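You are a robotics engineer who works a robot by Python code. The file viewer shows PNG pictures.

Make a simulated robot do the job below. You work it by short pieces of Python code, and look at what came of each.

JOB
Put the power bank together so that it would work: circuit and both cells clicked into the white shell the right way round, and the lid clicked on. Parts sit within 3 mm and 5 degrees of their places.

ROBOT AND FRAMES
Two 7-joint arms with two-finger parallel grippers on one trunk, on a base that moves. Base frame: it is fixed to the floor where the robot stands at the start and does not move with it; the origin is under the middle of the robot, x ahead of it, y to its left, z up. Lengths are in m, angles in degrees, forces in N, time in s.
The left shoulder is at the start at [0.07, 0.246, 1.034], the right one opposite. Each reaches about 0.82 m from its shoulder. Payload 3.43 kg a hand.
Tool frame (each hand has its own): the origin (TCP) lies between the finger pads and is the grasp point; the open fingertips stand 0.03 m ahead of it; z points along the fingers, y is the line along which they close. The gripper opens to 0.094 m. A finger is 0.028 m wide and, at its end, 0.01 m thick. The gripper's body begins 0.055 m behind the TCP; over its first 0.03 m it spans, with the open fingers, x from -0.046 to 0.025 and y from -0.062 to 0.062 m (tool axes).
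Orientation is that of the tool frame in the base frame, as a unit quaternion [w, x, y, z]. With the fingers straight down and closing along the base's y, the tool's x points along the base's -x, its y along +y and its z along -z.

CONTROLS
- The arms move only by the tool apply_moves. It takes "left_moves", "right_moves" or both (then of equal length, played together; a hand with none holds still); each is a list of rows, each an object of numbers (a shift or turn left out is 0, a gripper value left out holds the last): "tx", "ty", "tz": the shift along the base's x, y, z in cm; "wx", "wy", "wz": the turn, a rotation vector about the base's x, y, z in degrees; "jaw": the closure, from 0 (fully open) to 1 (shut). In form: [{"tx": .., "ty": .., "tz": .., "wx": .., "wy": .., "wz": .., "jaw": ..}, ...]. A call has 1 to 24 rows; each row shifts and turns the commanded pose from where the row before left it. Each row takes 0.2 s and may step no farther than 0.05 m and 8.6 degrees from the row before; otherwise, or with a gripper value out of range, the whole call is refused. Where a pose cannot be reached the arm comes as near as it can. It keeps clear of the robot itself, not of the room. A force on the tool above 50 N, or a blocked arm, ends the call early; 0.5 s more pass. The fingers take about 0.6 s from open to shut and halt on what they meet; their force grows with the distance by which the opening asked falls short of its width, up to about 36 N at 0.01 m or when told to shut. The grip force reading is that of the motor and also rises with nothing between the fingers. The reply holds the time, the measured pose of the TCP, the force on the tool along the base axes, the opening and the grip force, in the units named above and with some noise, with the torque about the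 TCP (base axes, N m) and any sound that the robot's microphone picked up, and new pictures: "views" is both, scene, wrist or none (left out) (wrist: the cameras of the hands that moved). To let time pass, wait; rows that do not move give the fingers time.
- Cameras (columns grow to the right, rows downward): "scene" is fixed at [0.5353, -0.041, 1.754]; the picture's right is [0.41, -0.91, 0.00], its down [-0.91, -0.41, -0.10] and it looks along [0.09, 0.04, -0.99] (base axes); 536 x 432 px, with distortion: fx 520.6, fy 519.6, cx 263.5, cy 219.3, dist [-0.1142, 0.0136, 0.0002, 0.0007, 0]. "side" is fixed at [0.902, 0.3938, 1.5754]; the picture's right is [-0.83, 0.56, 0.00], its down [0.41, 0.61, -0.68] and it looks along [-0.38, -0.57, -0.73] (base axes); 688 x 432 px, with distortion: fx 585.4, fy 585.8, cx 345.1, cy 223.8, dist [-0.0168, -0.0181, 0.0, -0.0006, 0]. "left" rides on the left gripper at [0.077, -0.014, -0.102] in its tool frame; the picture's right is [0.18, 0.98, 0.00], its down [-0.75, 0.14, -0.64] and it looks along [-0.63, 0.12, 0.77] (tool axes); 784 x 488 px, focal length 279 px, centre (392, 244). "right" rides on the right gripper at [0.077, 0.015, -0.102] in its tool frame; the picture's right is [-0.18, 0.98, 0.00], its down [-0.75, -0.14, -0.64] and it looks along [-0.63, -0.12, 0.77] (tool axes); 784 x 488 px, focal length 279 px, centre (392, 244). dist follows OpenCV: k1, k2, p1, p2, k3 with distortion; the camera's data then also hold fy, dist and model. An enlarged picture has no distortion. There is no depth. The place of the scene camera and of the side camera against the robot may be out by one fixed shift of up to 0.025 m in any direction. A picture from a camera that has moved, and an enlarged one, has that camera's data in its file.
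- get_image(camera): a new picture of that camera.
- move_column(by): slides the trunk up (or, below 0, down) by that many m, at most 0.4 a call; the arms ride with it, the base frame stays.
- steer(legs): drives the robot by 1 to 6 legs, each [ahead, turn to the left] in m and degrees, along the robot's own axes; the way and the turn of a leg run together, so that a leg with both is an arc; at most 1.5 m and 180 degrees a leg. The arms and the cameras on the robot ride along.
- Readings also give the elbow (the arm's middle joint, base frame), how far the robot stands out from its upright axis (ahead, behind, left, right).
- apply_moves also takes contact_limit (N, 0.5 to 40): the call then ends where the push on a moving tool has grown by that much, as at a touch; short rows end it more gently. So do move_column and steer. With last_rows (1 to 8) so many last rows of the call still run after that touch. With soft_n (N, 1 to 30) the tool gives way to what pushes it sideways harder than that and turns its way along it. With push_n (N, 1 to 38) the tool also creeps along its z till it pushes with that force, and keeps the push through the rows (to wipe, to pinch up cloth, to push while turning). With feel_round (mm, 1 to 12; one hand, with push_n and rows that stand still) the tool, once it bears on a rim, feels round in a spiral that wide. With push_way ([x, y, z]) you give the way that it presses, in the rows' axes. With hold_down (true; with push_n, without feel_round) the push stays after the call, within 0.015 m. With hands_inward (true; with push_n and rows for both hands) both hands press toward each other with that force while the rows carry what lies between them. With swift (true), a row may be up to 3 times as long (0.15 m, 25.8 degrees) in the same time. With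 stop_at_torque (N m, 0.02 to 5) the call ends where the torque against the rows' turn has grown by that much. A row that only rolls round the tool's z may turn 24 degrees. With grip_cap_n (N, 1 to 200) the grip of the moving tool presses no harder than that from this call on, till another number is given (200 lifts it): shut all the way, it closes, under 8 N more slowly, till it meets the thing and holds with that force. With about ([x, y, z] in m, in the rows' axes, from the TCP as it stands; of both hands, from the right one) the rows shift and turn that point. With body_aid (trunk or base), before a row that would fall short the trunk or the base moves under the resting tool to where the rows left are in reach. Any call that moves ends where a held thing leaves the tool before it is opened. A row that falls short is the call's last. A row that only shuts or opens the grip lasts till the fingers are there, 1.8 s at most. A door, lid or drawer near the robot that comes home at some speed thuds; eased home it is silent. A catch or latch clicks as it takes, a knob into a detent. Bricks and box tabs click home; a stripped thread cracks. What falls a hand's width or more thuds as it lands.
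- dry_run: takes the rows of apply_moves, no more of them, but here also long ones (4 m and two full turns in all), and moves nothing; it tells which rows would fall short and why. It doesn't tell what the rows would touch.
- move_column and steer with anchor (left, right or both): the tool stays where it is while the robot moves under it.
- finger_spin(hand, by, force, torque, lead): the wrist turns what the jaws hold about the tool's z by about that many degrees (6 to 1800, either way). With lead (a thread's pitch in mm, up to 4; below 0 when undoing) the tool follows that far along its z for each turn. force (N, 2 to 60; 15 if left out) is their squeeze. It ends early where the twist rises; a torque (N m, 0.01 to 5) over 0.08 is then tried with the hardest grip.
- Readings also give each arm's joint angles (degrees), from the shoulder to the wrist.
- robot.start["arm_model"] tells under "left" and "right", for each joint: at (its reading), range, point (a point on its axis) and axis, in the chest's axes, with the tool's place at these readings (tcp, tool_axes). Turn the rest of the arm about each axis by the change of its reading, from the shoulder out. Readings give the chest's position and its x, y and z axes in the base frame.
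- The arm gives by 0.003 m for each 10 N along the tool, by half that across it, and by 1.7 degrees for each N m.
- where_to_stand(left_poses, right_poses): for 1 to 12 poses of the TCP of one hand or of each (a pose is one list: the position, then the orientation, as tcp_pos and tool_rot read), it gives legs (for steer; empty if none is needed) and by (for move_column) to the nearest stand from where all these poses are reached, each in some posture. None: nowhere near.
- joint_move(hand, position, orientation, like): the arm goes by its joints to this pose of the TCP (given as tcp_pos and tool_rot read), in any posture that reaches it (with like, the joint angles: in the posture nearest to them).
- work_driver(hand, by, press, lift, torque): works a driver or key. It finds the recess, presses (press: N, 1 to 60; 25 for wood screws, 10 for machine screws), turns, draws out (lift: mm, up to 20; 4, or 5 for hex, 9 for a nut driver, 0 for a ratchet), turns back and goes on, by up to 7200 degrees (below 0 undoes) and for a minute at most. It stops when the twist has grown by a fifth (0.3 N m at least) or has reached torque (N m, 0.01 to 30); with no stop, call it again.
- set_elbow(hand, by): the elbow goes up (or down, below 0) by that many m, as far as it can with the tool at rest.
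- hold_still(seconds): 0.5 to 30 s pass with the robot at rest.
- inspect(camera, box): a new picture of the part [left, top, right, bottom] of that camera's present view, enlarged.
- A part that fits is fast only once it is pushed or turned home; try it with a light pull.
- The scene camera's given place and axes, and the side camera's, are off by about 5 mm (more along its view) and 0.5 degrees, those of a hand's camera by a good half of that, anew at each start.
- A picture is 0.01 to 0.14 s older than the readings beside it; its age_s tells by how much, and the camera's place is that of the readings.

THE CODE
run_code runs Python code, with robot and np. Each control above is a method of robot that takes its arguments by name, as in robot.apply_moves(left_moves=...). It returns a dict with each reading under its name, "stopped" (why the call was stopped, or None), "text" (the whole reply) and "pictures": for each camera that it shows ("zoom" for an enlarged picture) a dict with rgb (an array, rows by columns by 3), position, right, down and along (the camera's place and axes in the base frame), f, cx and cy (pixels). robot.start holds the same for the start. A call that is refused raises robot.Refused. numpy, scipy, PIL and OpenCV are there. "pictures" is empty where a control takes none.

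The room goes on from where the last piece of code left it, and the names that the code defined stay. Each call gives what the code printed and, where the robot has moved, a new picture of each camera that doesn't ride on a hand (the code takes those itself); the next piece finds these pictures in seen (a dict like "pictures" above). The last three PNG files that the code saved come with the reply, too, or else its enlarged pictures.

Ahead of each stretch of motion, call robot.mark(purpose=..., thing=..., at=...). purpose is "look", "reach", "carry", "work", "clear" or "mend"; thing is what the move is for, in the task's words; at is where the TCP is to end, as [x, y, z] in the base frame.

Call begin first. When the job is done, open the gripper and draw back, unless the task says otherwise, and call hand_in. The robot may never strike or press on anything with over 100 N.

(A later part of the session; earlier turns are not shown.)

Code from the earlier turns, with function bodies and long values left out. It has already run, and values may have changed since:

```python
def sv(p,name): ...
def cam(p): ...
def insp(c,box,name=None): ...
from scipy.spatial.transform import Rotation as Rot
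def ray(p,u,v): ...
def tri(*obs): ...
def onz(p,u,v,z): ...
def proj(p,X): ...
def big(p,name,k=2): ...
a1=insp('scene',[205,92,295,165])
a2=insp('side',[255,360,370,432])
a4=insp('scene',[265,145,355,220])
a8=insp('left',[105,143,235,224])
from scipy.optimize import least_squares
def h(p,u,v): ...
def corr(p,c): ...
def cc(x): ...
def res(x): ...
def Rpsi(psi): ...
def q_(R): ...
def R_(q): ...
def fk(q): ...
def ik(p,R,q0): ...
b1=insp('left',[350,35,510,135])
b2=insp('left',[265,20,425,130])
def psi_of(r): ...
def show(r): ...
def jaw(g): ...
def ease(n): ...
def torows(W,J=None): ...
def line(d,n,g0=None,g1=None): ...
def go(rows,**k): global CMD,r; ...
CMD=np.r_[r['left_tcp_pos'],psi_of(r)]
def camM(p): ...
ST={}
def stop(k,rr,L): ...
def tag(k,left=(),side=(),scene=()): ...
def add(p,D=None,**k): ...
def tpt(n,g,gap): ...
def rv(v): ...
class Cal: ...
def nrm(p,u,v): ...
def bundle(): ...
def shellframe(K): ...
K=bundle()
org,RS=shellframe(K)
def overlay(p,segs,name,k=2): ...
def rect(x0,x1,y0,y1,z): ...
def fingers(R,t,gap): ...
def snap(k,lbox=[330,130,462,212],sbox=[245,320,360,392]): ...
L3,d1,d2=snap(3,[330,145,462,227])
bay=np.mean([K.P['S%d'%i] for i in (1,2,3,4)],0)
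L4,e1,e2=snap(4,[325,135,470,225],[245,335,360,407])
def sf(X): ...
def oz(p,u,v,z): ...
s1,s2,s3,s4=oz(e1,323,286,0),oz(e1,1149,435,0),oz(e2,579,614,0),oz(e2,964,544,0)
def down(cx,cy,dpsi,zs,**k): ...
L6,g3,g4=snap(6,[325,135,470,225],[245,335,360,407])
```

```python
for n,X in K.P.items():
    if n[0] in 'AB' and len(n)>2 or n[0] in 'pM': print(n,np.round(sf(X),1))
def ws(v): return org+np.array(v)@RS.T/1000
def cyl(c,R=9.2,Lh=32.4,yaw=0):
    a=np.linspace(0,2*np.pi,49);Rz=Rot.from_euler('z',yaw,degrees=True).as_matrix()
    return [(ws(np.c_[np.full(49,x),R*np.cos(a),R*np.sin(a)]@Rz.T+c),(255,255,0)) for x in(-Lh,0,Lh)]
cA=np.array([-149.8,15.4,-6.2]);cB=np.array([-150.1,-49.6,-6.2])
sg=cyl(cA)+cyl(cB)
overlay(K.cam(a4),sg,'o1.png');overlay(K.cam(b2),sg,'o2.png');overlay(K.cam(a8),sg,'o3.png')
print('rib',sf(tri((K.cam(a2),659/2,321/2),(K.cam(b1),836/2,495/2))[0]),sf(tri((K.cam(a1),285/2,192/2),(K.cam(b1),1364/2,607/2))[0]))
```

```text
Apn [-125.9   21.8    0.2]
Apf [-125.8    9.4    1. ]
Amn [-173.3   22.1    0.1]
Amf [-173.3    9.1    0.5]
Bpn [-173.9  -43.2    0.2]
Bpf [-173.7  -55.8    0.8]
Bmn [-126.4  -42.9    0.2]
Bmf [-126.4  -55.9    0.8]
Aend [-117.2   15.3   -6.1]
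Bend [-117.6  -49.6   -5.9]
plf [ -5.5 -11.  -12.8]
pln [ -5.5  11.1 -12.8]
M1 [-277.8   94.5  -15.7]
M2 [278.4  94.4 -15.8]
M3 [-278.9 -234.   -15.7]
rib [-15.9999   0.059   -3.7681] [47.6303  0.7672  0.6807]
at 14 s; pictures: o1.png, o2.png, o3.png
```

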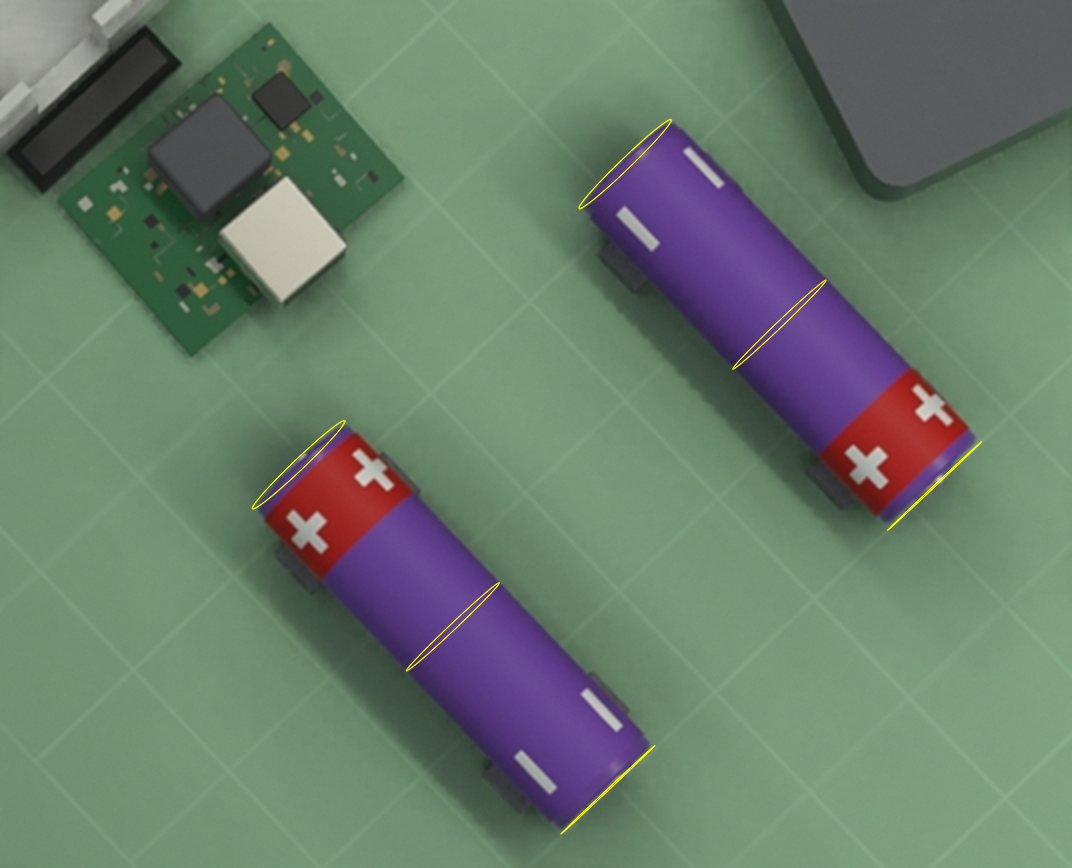

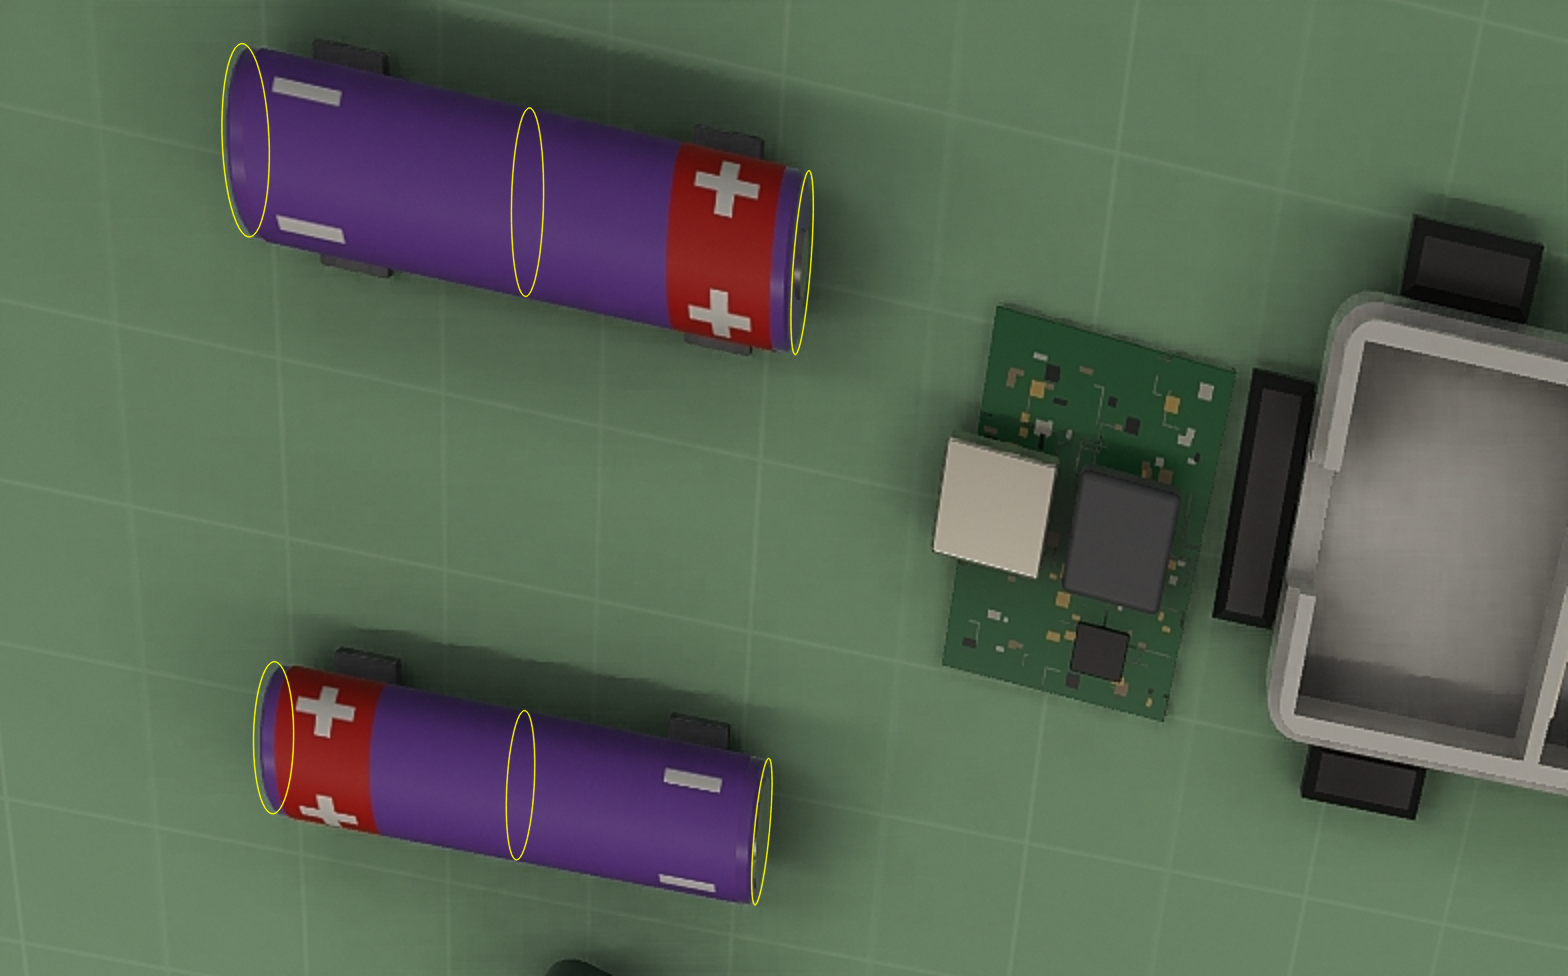

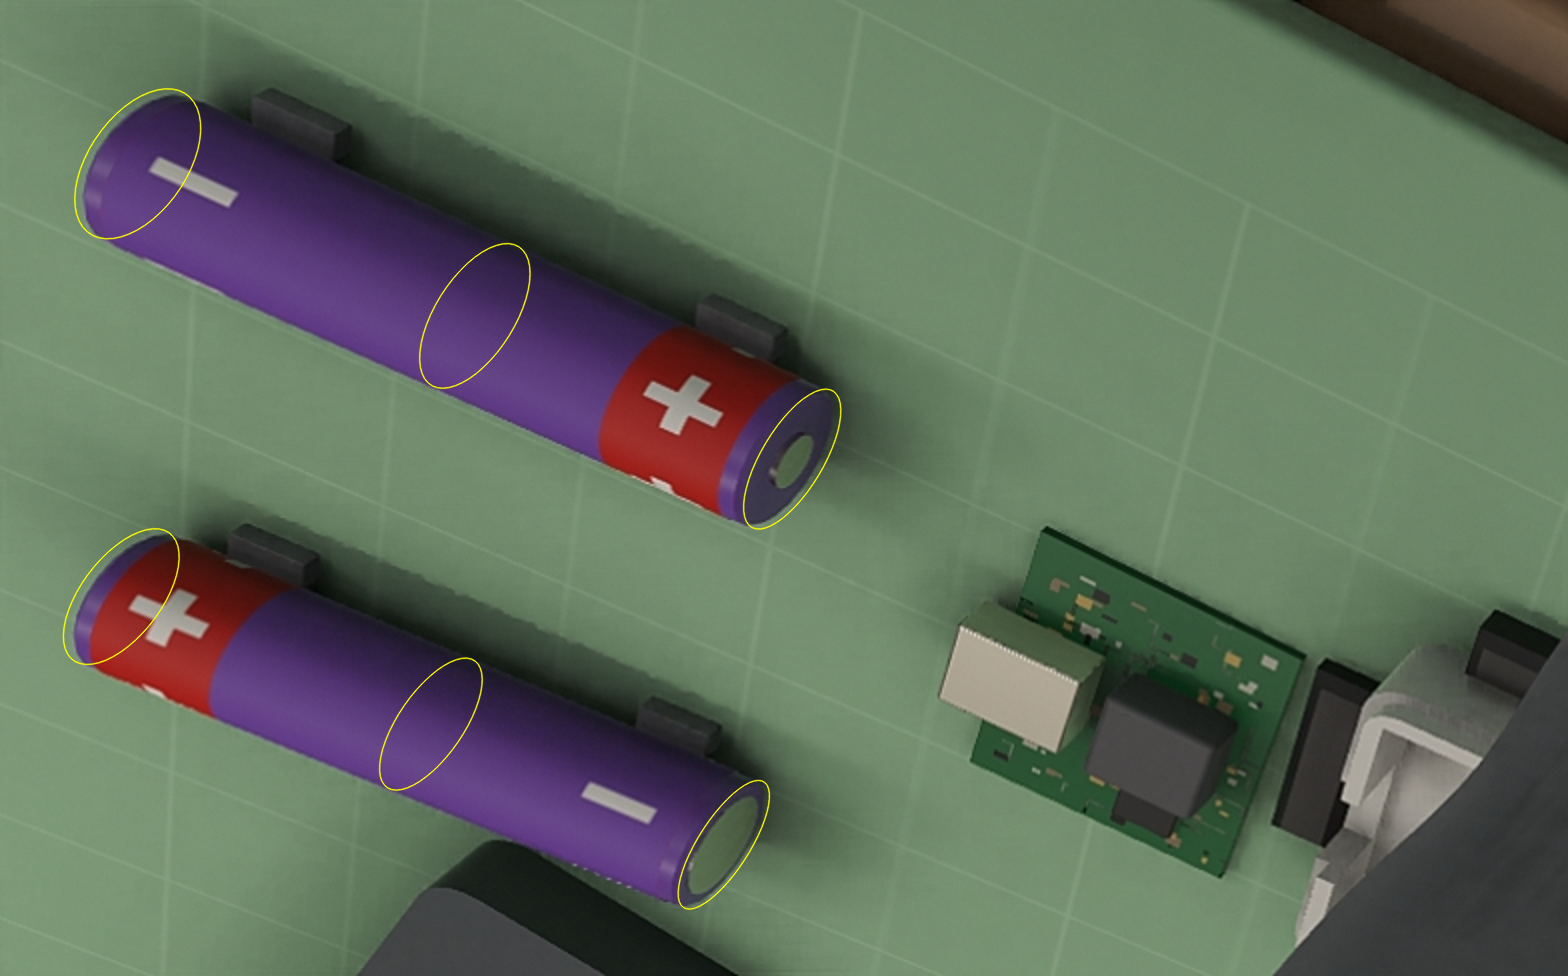

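```python
for z in(0.032,0.0325,0.033):
    u_,v_=onz(K.cam(d1,True),150,131,z),onz(K.cam(d1,True),1211/2,429/2,z);print(z,u_,v_,np.linalg.norm(u_-v_),np.linalg.norm(K.P['B2']-K.P['B3']))
def sm(t): t=np.clip(t,0,1);return t*t*(3-2*t)
def hop(tgt,ztop,n,a=0.18,b=0.85,up=0.38,dn=0.62,g=None,ga=(0.2,0.6),rot=None):
    t=np.arange(n+1)/n;d=np.array(tgt)-CMD
    s=sm((t-a)/(b-a));z=(ztop-CMD[2])*sm(t/up)+(tgt[2]-ztop)*sm((t-dn)/(1-dn))
    W=np.c_[s*d[0],s*d[1],z,(s if rot is None else rot(t))*d[3]]
    J=None if g is None else [jaw(g[0]+(g[1]-g[0])*k) for k in np.clip((t-ga[0])/(ga[1]-ga[0]),0,1)]
    return torows(W,J),W+CMD
def fl(v): return [round(float(x),4) for x in v[:3]]
robot.mark(purpose='clear',thing='circuit',at=[0.7117,0.0459,0.93])
go([dict(tz=-.12),dict(jaw=jaw(.0168))])
tB=np.r_[ws([-149.8,-49.6,-6.2-1.7+30]),67.5]
rows,W=hop(tB,0.945,13,a=0.2,b=0.8,up=0.35,dn=0.6,g=(.0168,.024));print(W)
robot.mark(purpose='reach',thing='first cell',at=fl(tB))
go(rows+[dict(jaw=1.0)])
L8,h1,h2=snap(8,[300,110,490,255],[205,275,320,347])
```

```text
0.032 [ 0.014  -0.0203  0.032 ] [0.0139 0.0205 0.032 ] 0.04075131330285821 0.040811738471675414
0.0325 [ 0.0137 -0.0203  0.0325] [0.0137 0.0206 0.0325] 0.040902563777987296 0.040811738471675414
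0.033 [ 0.0135 -0.0203  0.033 ] [0.0134 0.0207 0.033 ] 0.04105381425311638 0.040811738471675414
t 14.9 pos [0.7113, 0.0456, 0.9154] psi 67.83 tilt [0. 0.] F [0.2, 0.4, -0.5] T [0.0, -0.03, 0.0] gap 0.0169 grip 0.2 stopped None
  q [158.3, -1.7, -8.1, 107.7, 21.9, -59.7, 96.5] chest [0.1575, -0.0317, 1.0333]
  > left joints allow a turn about the tool's z of: [340.0, -80.0]
  CMD [ 0.7117  0.0459  0.9152 67.8   ]
[[ 0.7117  0.0459  0.9152 67.8   ]
 [ 0.7117  0.0459  0.9189 67.8   ]
 [ 0.7117  0.0459  0.9274 67.8   ]
 [ 0.7117  0.0449  0.937  67.7977]
 [ 0.7119  0.0352  0.9438 67.7745]
 [ 0.7122  0.0176  0.945  67.7323]
 [ 0.7126 -0.0047  0.945  67.6787]
 [ 0.713  -0.0286  0.945  67.6213]
 [ 0.7133 -0.0509  0.9449 67.5677]
 [ 0.7136 -0.0685  0.941  67.5255]
 [ 0.7138 -0.0781  0.9335 67.5023]
 [ 0.7138 -0.0791  0.925  67.5   ]
 [ 0.7138 -0.0791  0.9181 67.5   ]
 [ 0.7138 -0.0791  0.9152 67.5   ]]
t 18.4 pos [0.7146, -0.0804, 0.914] psi 67.83 tilt [0.1  0.06] F [1.7, -0.7, 0.3] T [0.01, 0.03, 0.01] gap 0.0169 grip 36.1 stopped None
  q [150.3, -11.9, 1.5, 93.6, 29.5, -66.0, 109.9] chest [0.1574, -0.0318, 1.0333]
  > left joints allow a turn about the tool's z of: [360.0, -20.0]
  CMD [ 0.7138 -0.0791  0.9152 67.5   ]
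at 18 s; pictures: scene, side, h.png, s.png
```

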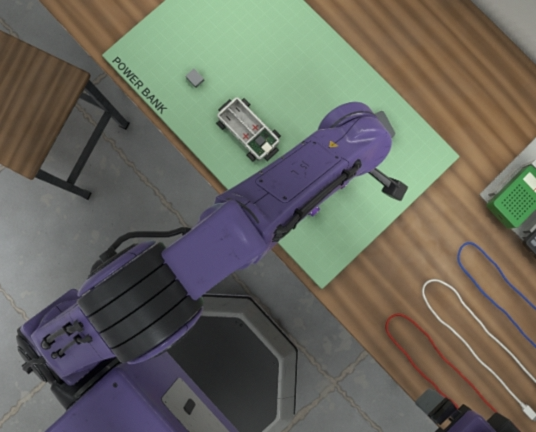

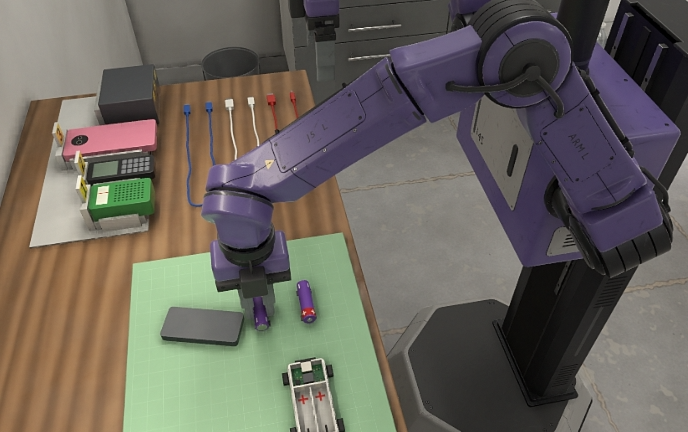

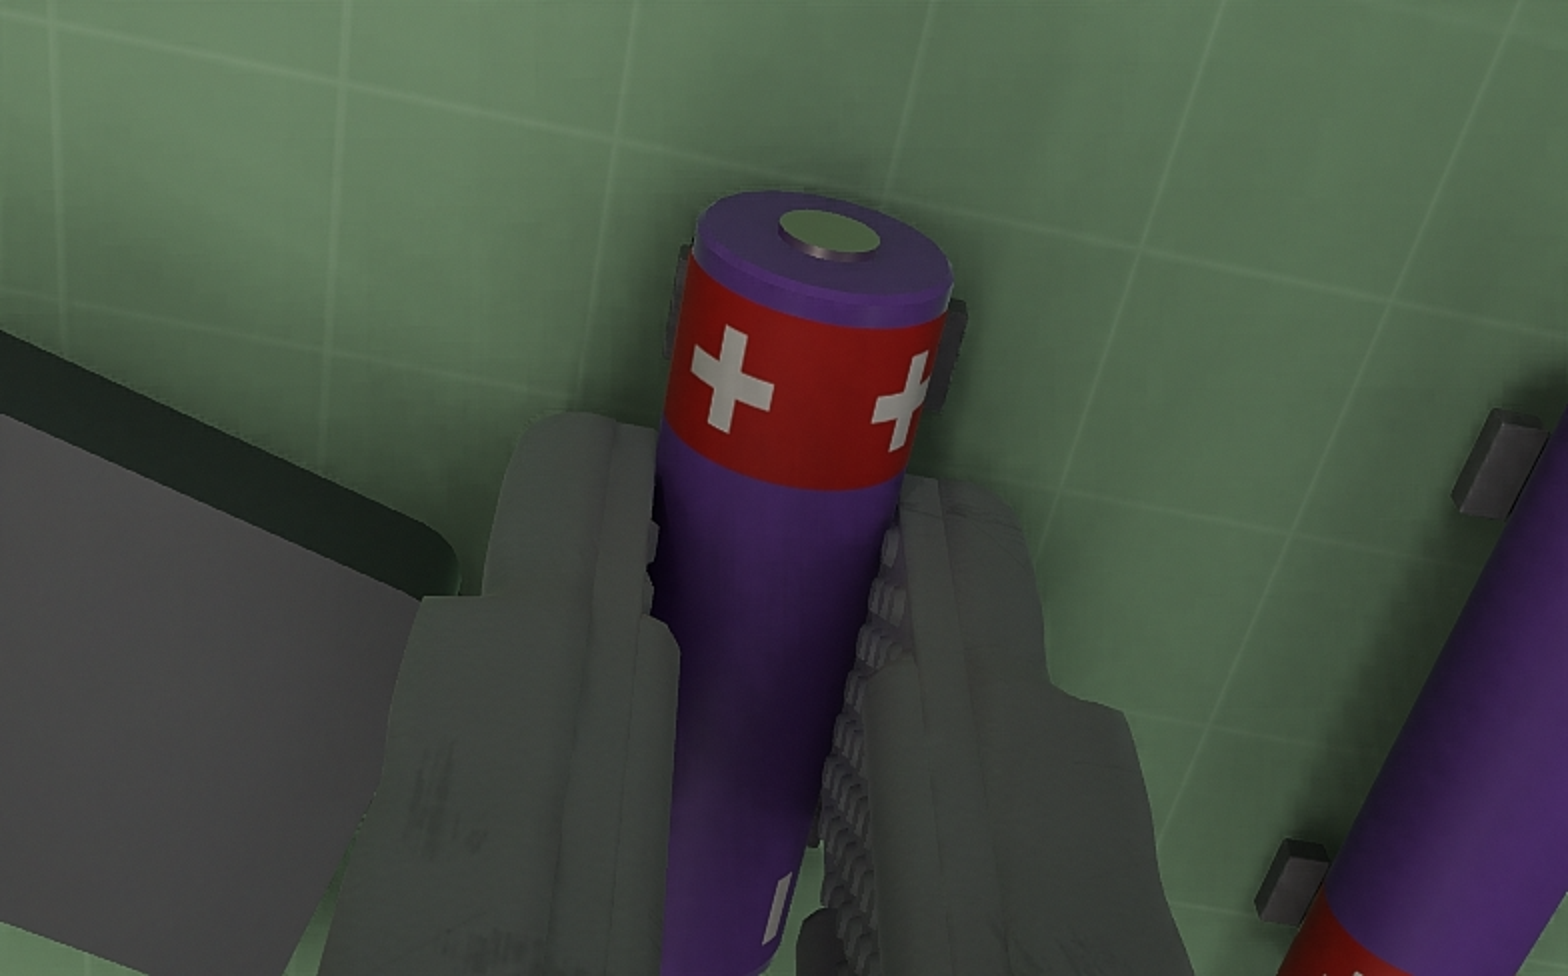

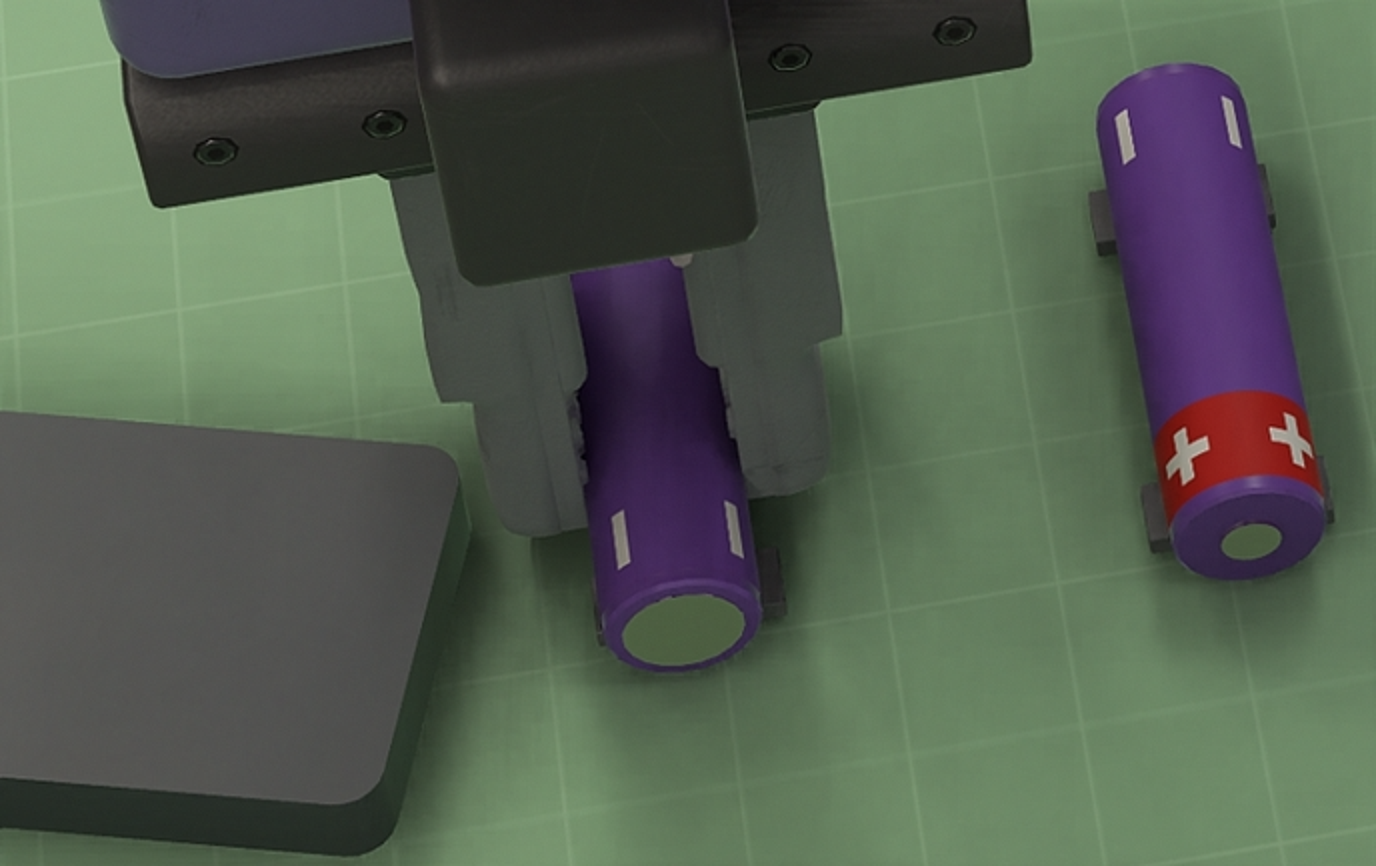

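```python
def sil_res(p,pts,c,a,R):
    out=[]
    for u,v in pts:
        o,d=ray(p,u/2,v/2);n=np.cross(d,a);n/=np.linalg.norm(n);out.append(1000*abs((o-c)@n)-R)
    return out
ct=K.cam(h1,True)
def f(x):
    c=x[:3]/1000;a=np.array([1,x[3],x[4]]);a/=np.linalg.norm(a)
    return np.r_[sil_res(ct,[(692,250),(663,420),(948,310),(903,470),(800,850)],c,a,9.1),(proj(ct,c+a*.0323)[0]-[829/2,231/2])/7,x[4]*20]
s=least_squares(f,[0,0,28,0,0]);print(s.x,s.fun)
print(sf(onz(K.cam(h2),684/2,630/2,org[2]-.006)))
i1=insp('scene',[205,92,295,165]); big(i1,'a1.png')
i2=insp('side',[255,350,370,432]); big(i2,'a2.png');tag(8,side=[i2],scene=[i1])
```

```text
[-0.1695 -0.1221 25.731   0.0034 -0.0004] [ 0.0099 -0.0722  0.0987 -0.0143 -0.0238  0.1149  0.0257 -0.008 ]
[-118.0122  -50.6637   -6.    ]
at 18 s; pictures: a1.png, a2.png
```

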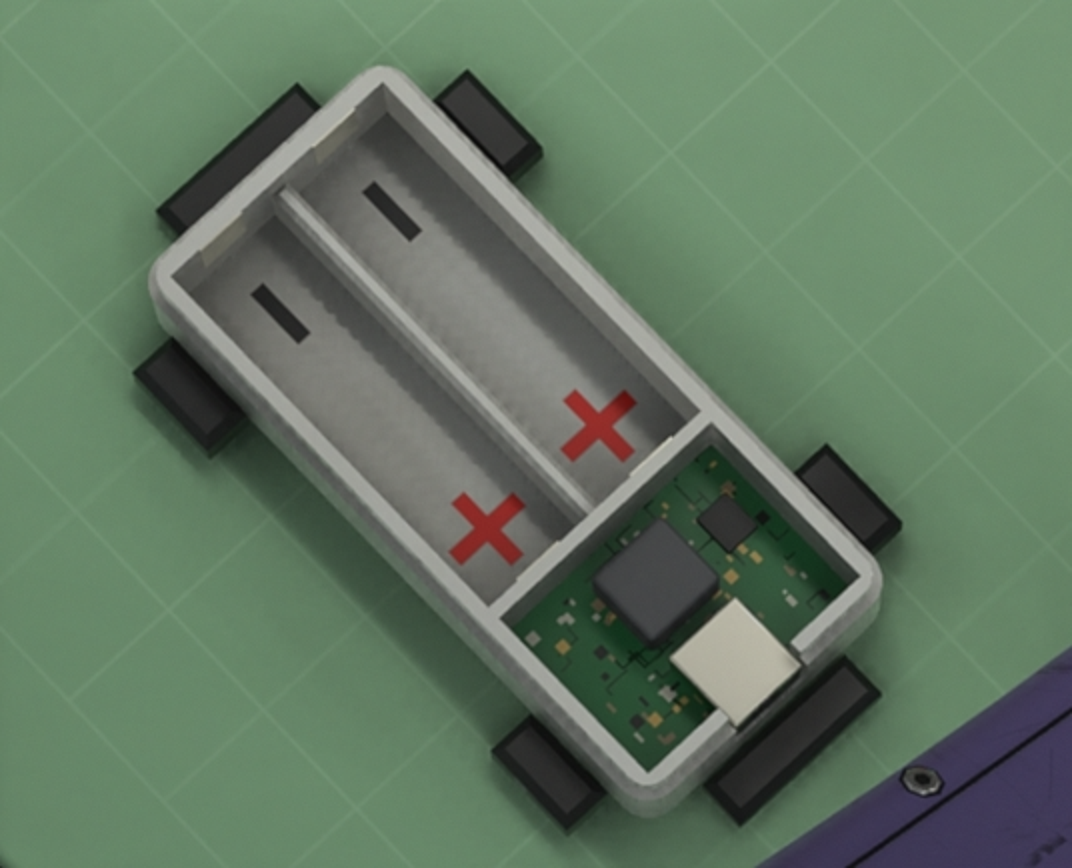

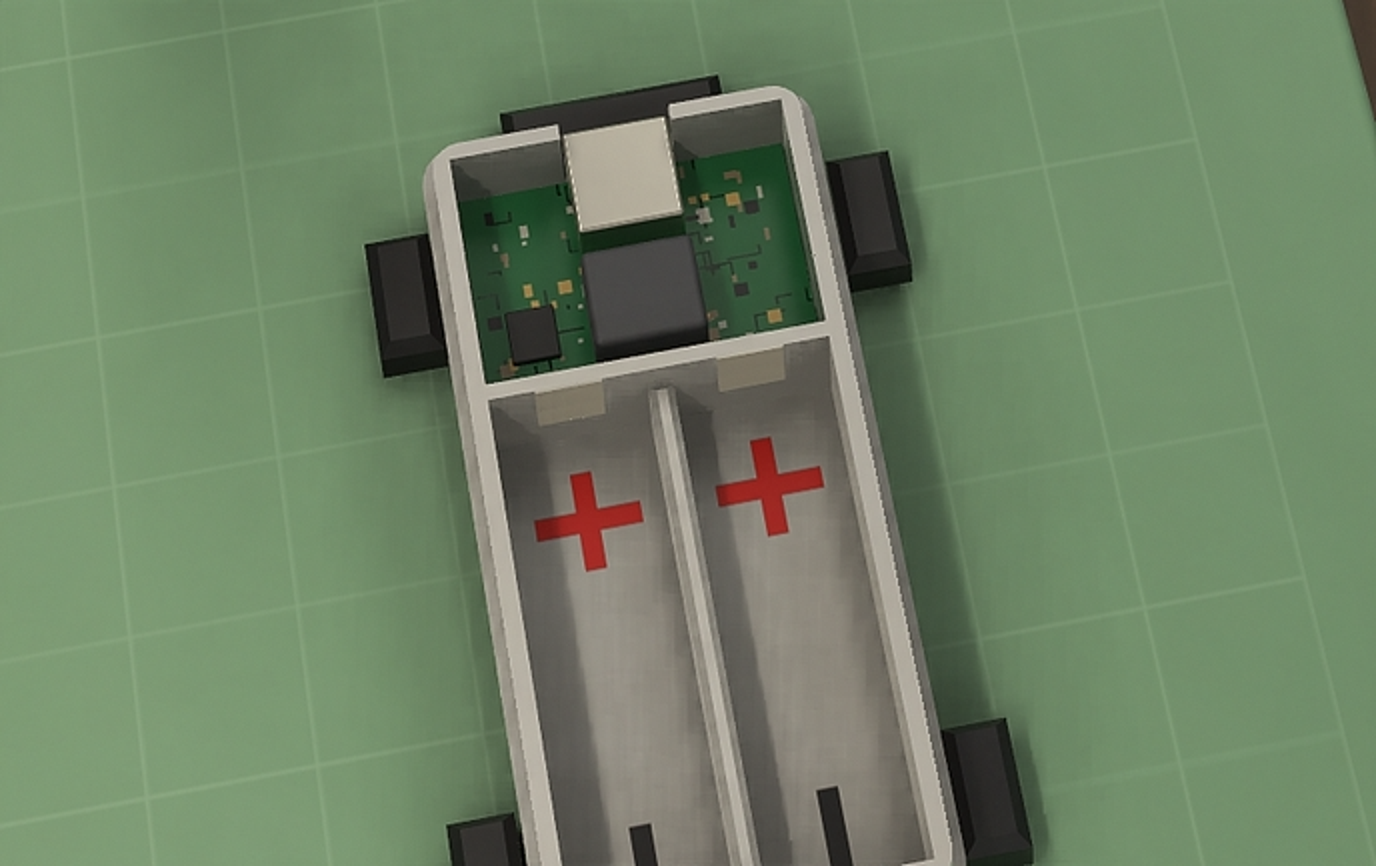

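```python
t=np.r_[ws([16.8,-11.05,38.2]),67.5]
rows,W=hop(t,0.941,12,a=0.12,b=0.95,up=0.35,dn=0.68)
robot.mark(purpose='carry',thing='first cell',at=fl(ws([16.8,-11.05,31])))
go(rows)
L9,j1,j2=snap(9,[310,120,500,260],[255,360,370,432])
```

```text
t 21.2 pos [0.7427, 0.0882, 0.9309] psi 67.98 tilt [ 0.22 -0.13] F [-0.2, 0.7, 0.1] T [0.01, -0.01, 0.0] gap 0.0169 grip 36.2 stopped None
  q [157.3, 2.3, -13.6, 102.5, 21.3, -64.1, 92.9] chest [0.1575, -0.0317, 1.0333]
  > left joints allow a turn about the tool's z of: [330.0, -90.0]
  CMD [ 0.742   0.0896  0.9313 67.5   ]
at 21 s; pictures: scene, side, h.png, s.png
```

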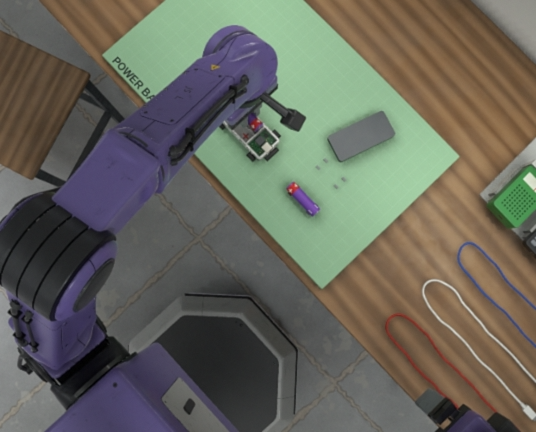

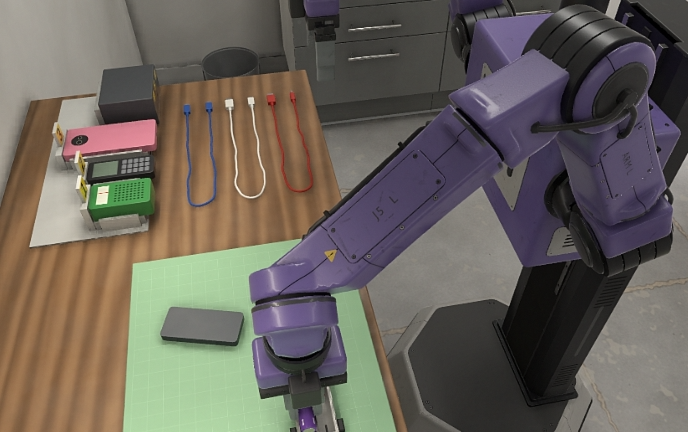

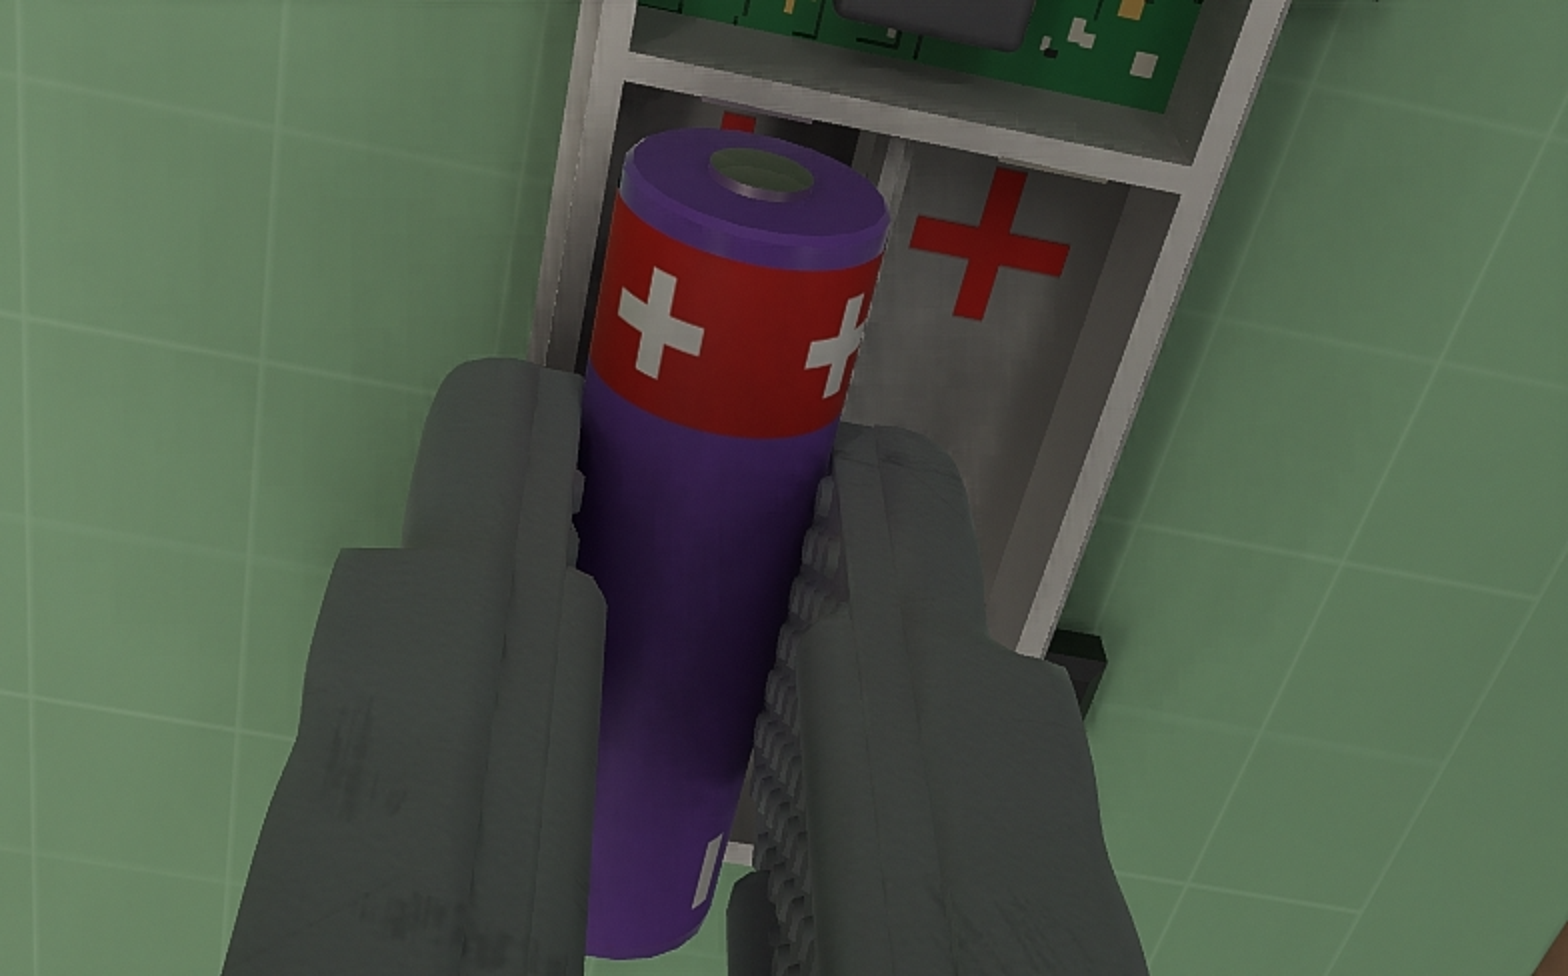

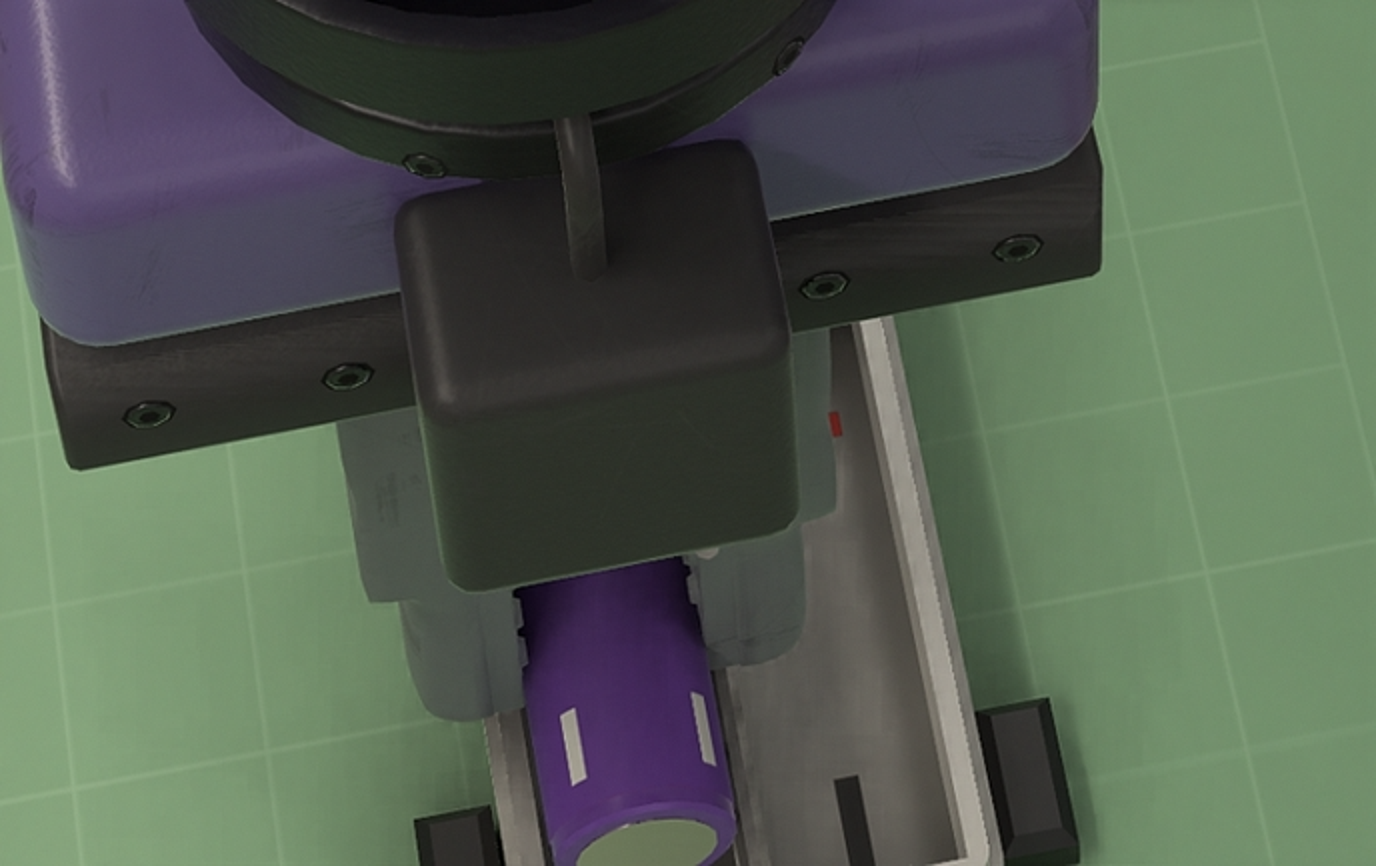

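```python
SM={'S1':(-49.65,-20.7,0),'S2':(-49.65,20.7,0),'S3':(-19,-20.7,0),'S4':(-19,20.7,0),'S5':(-16.8,-20.7,0),'S6':(-16.8,20.7,0),'S7':(49.65,20.7,0),'S8':(49.65,-20.7,0),'plf':(-5.5,-11.05,-12.8),'pln':(-5.5,11.05,-12.8)}
def toolinshell(p,pts,lines=()):
    ct=K.cam(p,True);R0=RS.T@ST[p['st']][0];t0=sf(ST[p['st']][1])
    def f(x):
        R=rv(x[3:]/1000)@R0;t=t0+x[:3];o=[]
        for n,uv in pts.items(): o+=list((proj(ct,R.T@(np.array(SM[n])-t)/1000)[0]*2-uv)/1.5)
        for axn,val,uv in lines:
            oo,dd=ray(ct,uv[0]/2,uv[1]/2);oo=R@oo*1000+t;dd=R@dd;X=oo-dd*oo[2]/dd[2];o.append((X[axn]-val)/.12)
        return np.r_[o,x[:3]/.7,x[3:]/3]
    s=least_squares(f,np.zeros(6));print('corr',s.x,'res',np.round(s.fun,1))
    return rv(s.x[3:]/1000)@R0,t0+s.x[:3]
R9,t9=toolinshell(j1,dict(S3=(629,51),S4=(1193,165),S5=(623,81),S6=(1181,195),pln=(989,246)),[(1,20.7,(1016,650)),(0,49.65,(735,844)),(1,-20.7,(573,370))])
print(t9,R9[:,0],np.degrees(np.arctan2(-R9[1,0],-R9[0,0])))
for z in (.0257,.0265,.0273):
    b=onz(K.cam(j1,True),761/2,170/2,z)*1000;print(b,R9@b+t9,R9@(b-[64.6,.22,0])+t9)
for z in (11,12): print(oz(j2,648,851,z),oz(j2,573,746,z+6.6),oz(j2,704,728,z+6.3))
j3=insp('scene',[205,92,295,165]); big(j3,'a1.png');tag(9,scene=[j3])
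```

```text
corr [-0.9243  0.8539 -0.4791  1.1573 -1.2426 -4.1563] res [ 0.1 -1.1 -0.6  0.2  0.5  0.   0.3 -0.2  0.   0.7  0.6 -0.3 -0.6 -1.3  1.2 -0.7  0.4 -0.4 -1.4]
[ 15.2757 -10.8925  37.7092] [-1.     -0.0031 -0.0007] 0.17863105973885682
[32.1037 -0.1155 25.7   ] [-16.8094 -11.1239  11.9868] [ 47.7909 -11.1425  12.0321]
[31.82   -0.0305 26.5   ] [-16.5254 -11.0386  11.1869] [ 48.0749 -11.0572  11.2323]
[31.5363  0.0544 27.3   ] [-16.2414 -10.9533  10.387 ] [ 48.359  -10.9719  10.4324]
[ 47.6304 -10.6277  11.    ] [ 38.5889 -16.3747  17.6   ] [39.1626 -3.4272 17.3   ]
[ 48.0751 -10.6539  12.    ] [ 39.0516 -16.3925  18.6   ] [39.6243 -3.4646 18.3   ]
at 21 s; pictures: a1.png
```

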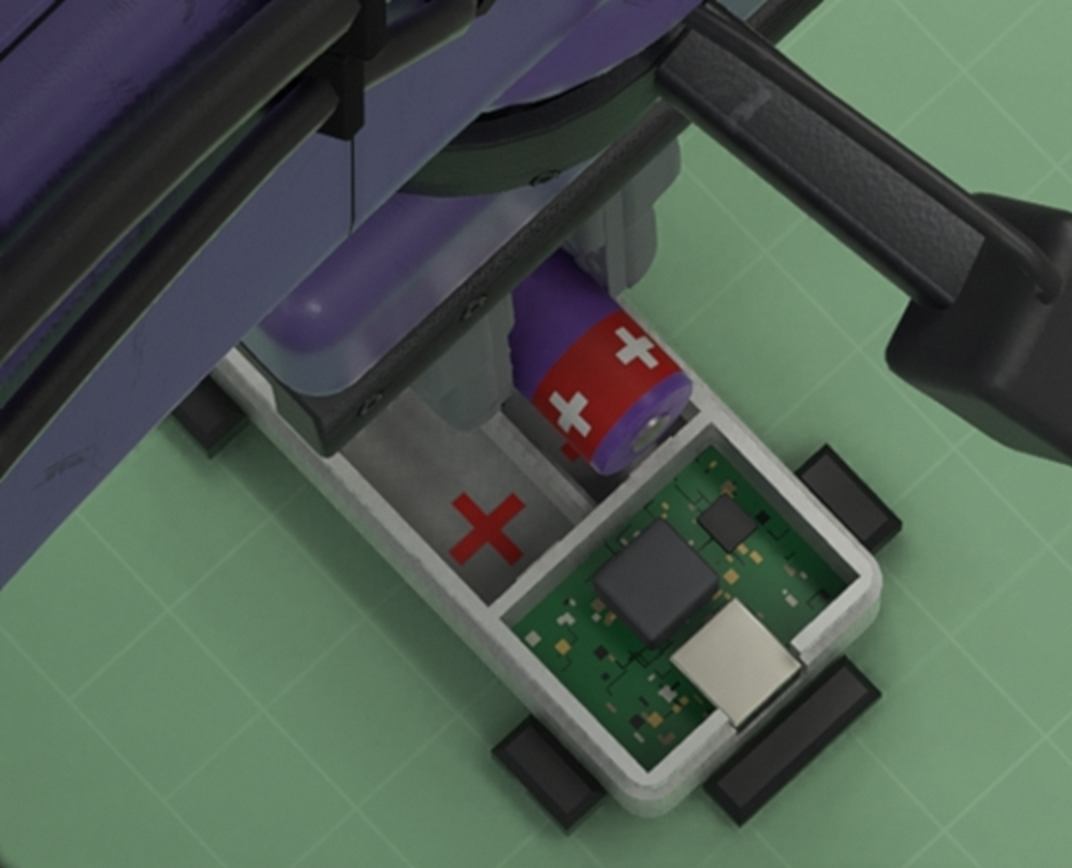

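```python
robot.mark(purpose='carry',thing='first cell',at=fl(ws([16.8,-11.05,30.5])))
down(0.9,0,0,[1,3,5.4,7.2],contact_limit=4)
L10,k1,k2=snap(10,[310,120,500,260],[255,360,370,432])
k3=insp('scene',[205,92,295,165]); big(k3,'a1.png');tag(10,scene=[k3])
```

```text
t 22.4 pos [0.7422, 0.0913, 0.923] psi 67.82 tilt [ 0.06 -0.1 ] F [0.2, 0.2, -1.1] T [0.01, 0.02, -0.03] gap 0.0169 grip 35.7 stopped None
  q [156.4, 2.6, -13.7, 102.7, 20.9, -62.9, 92.2] chest [0.1576, -0.0317, 1.0333]
  > left joints allow a turn about the tool's z of: [330.0, -90.0]
  CMD [ 0.7423  0.0904  0.9241 67.5   ]
at 22 s; pictures: scene, side, h.png, s.png, a1.png
```

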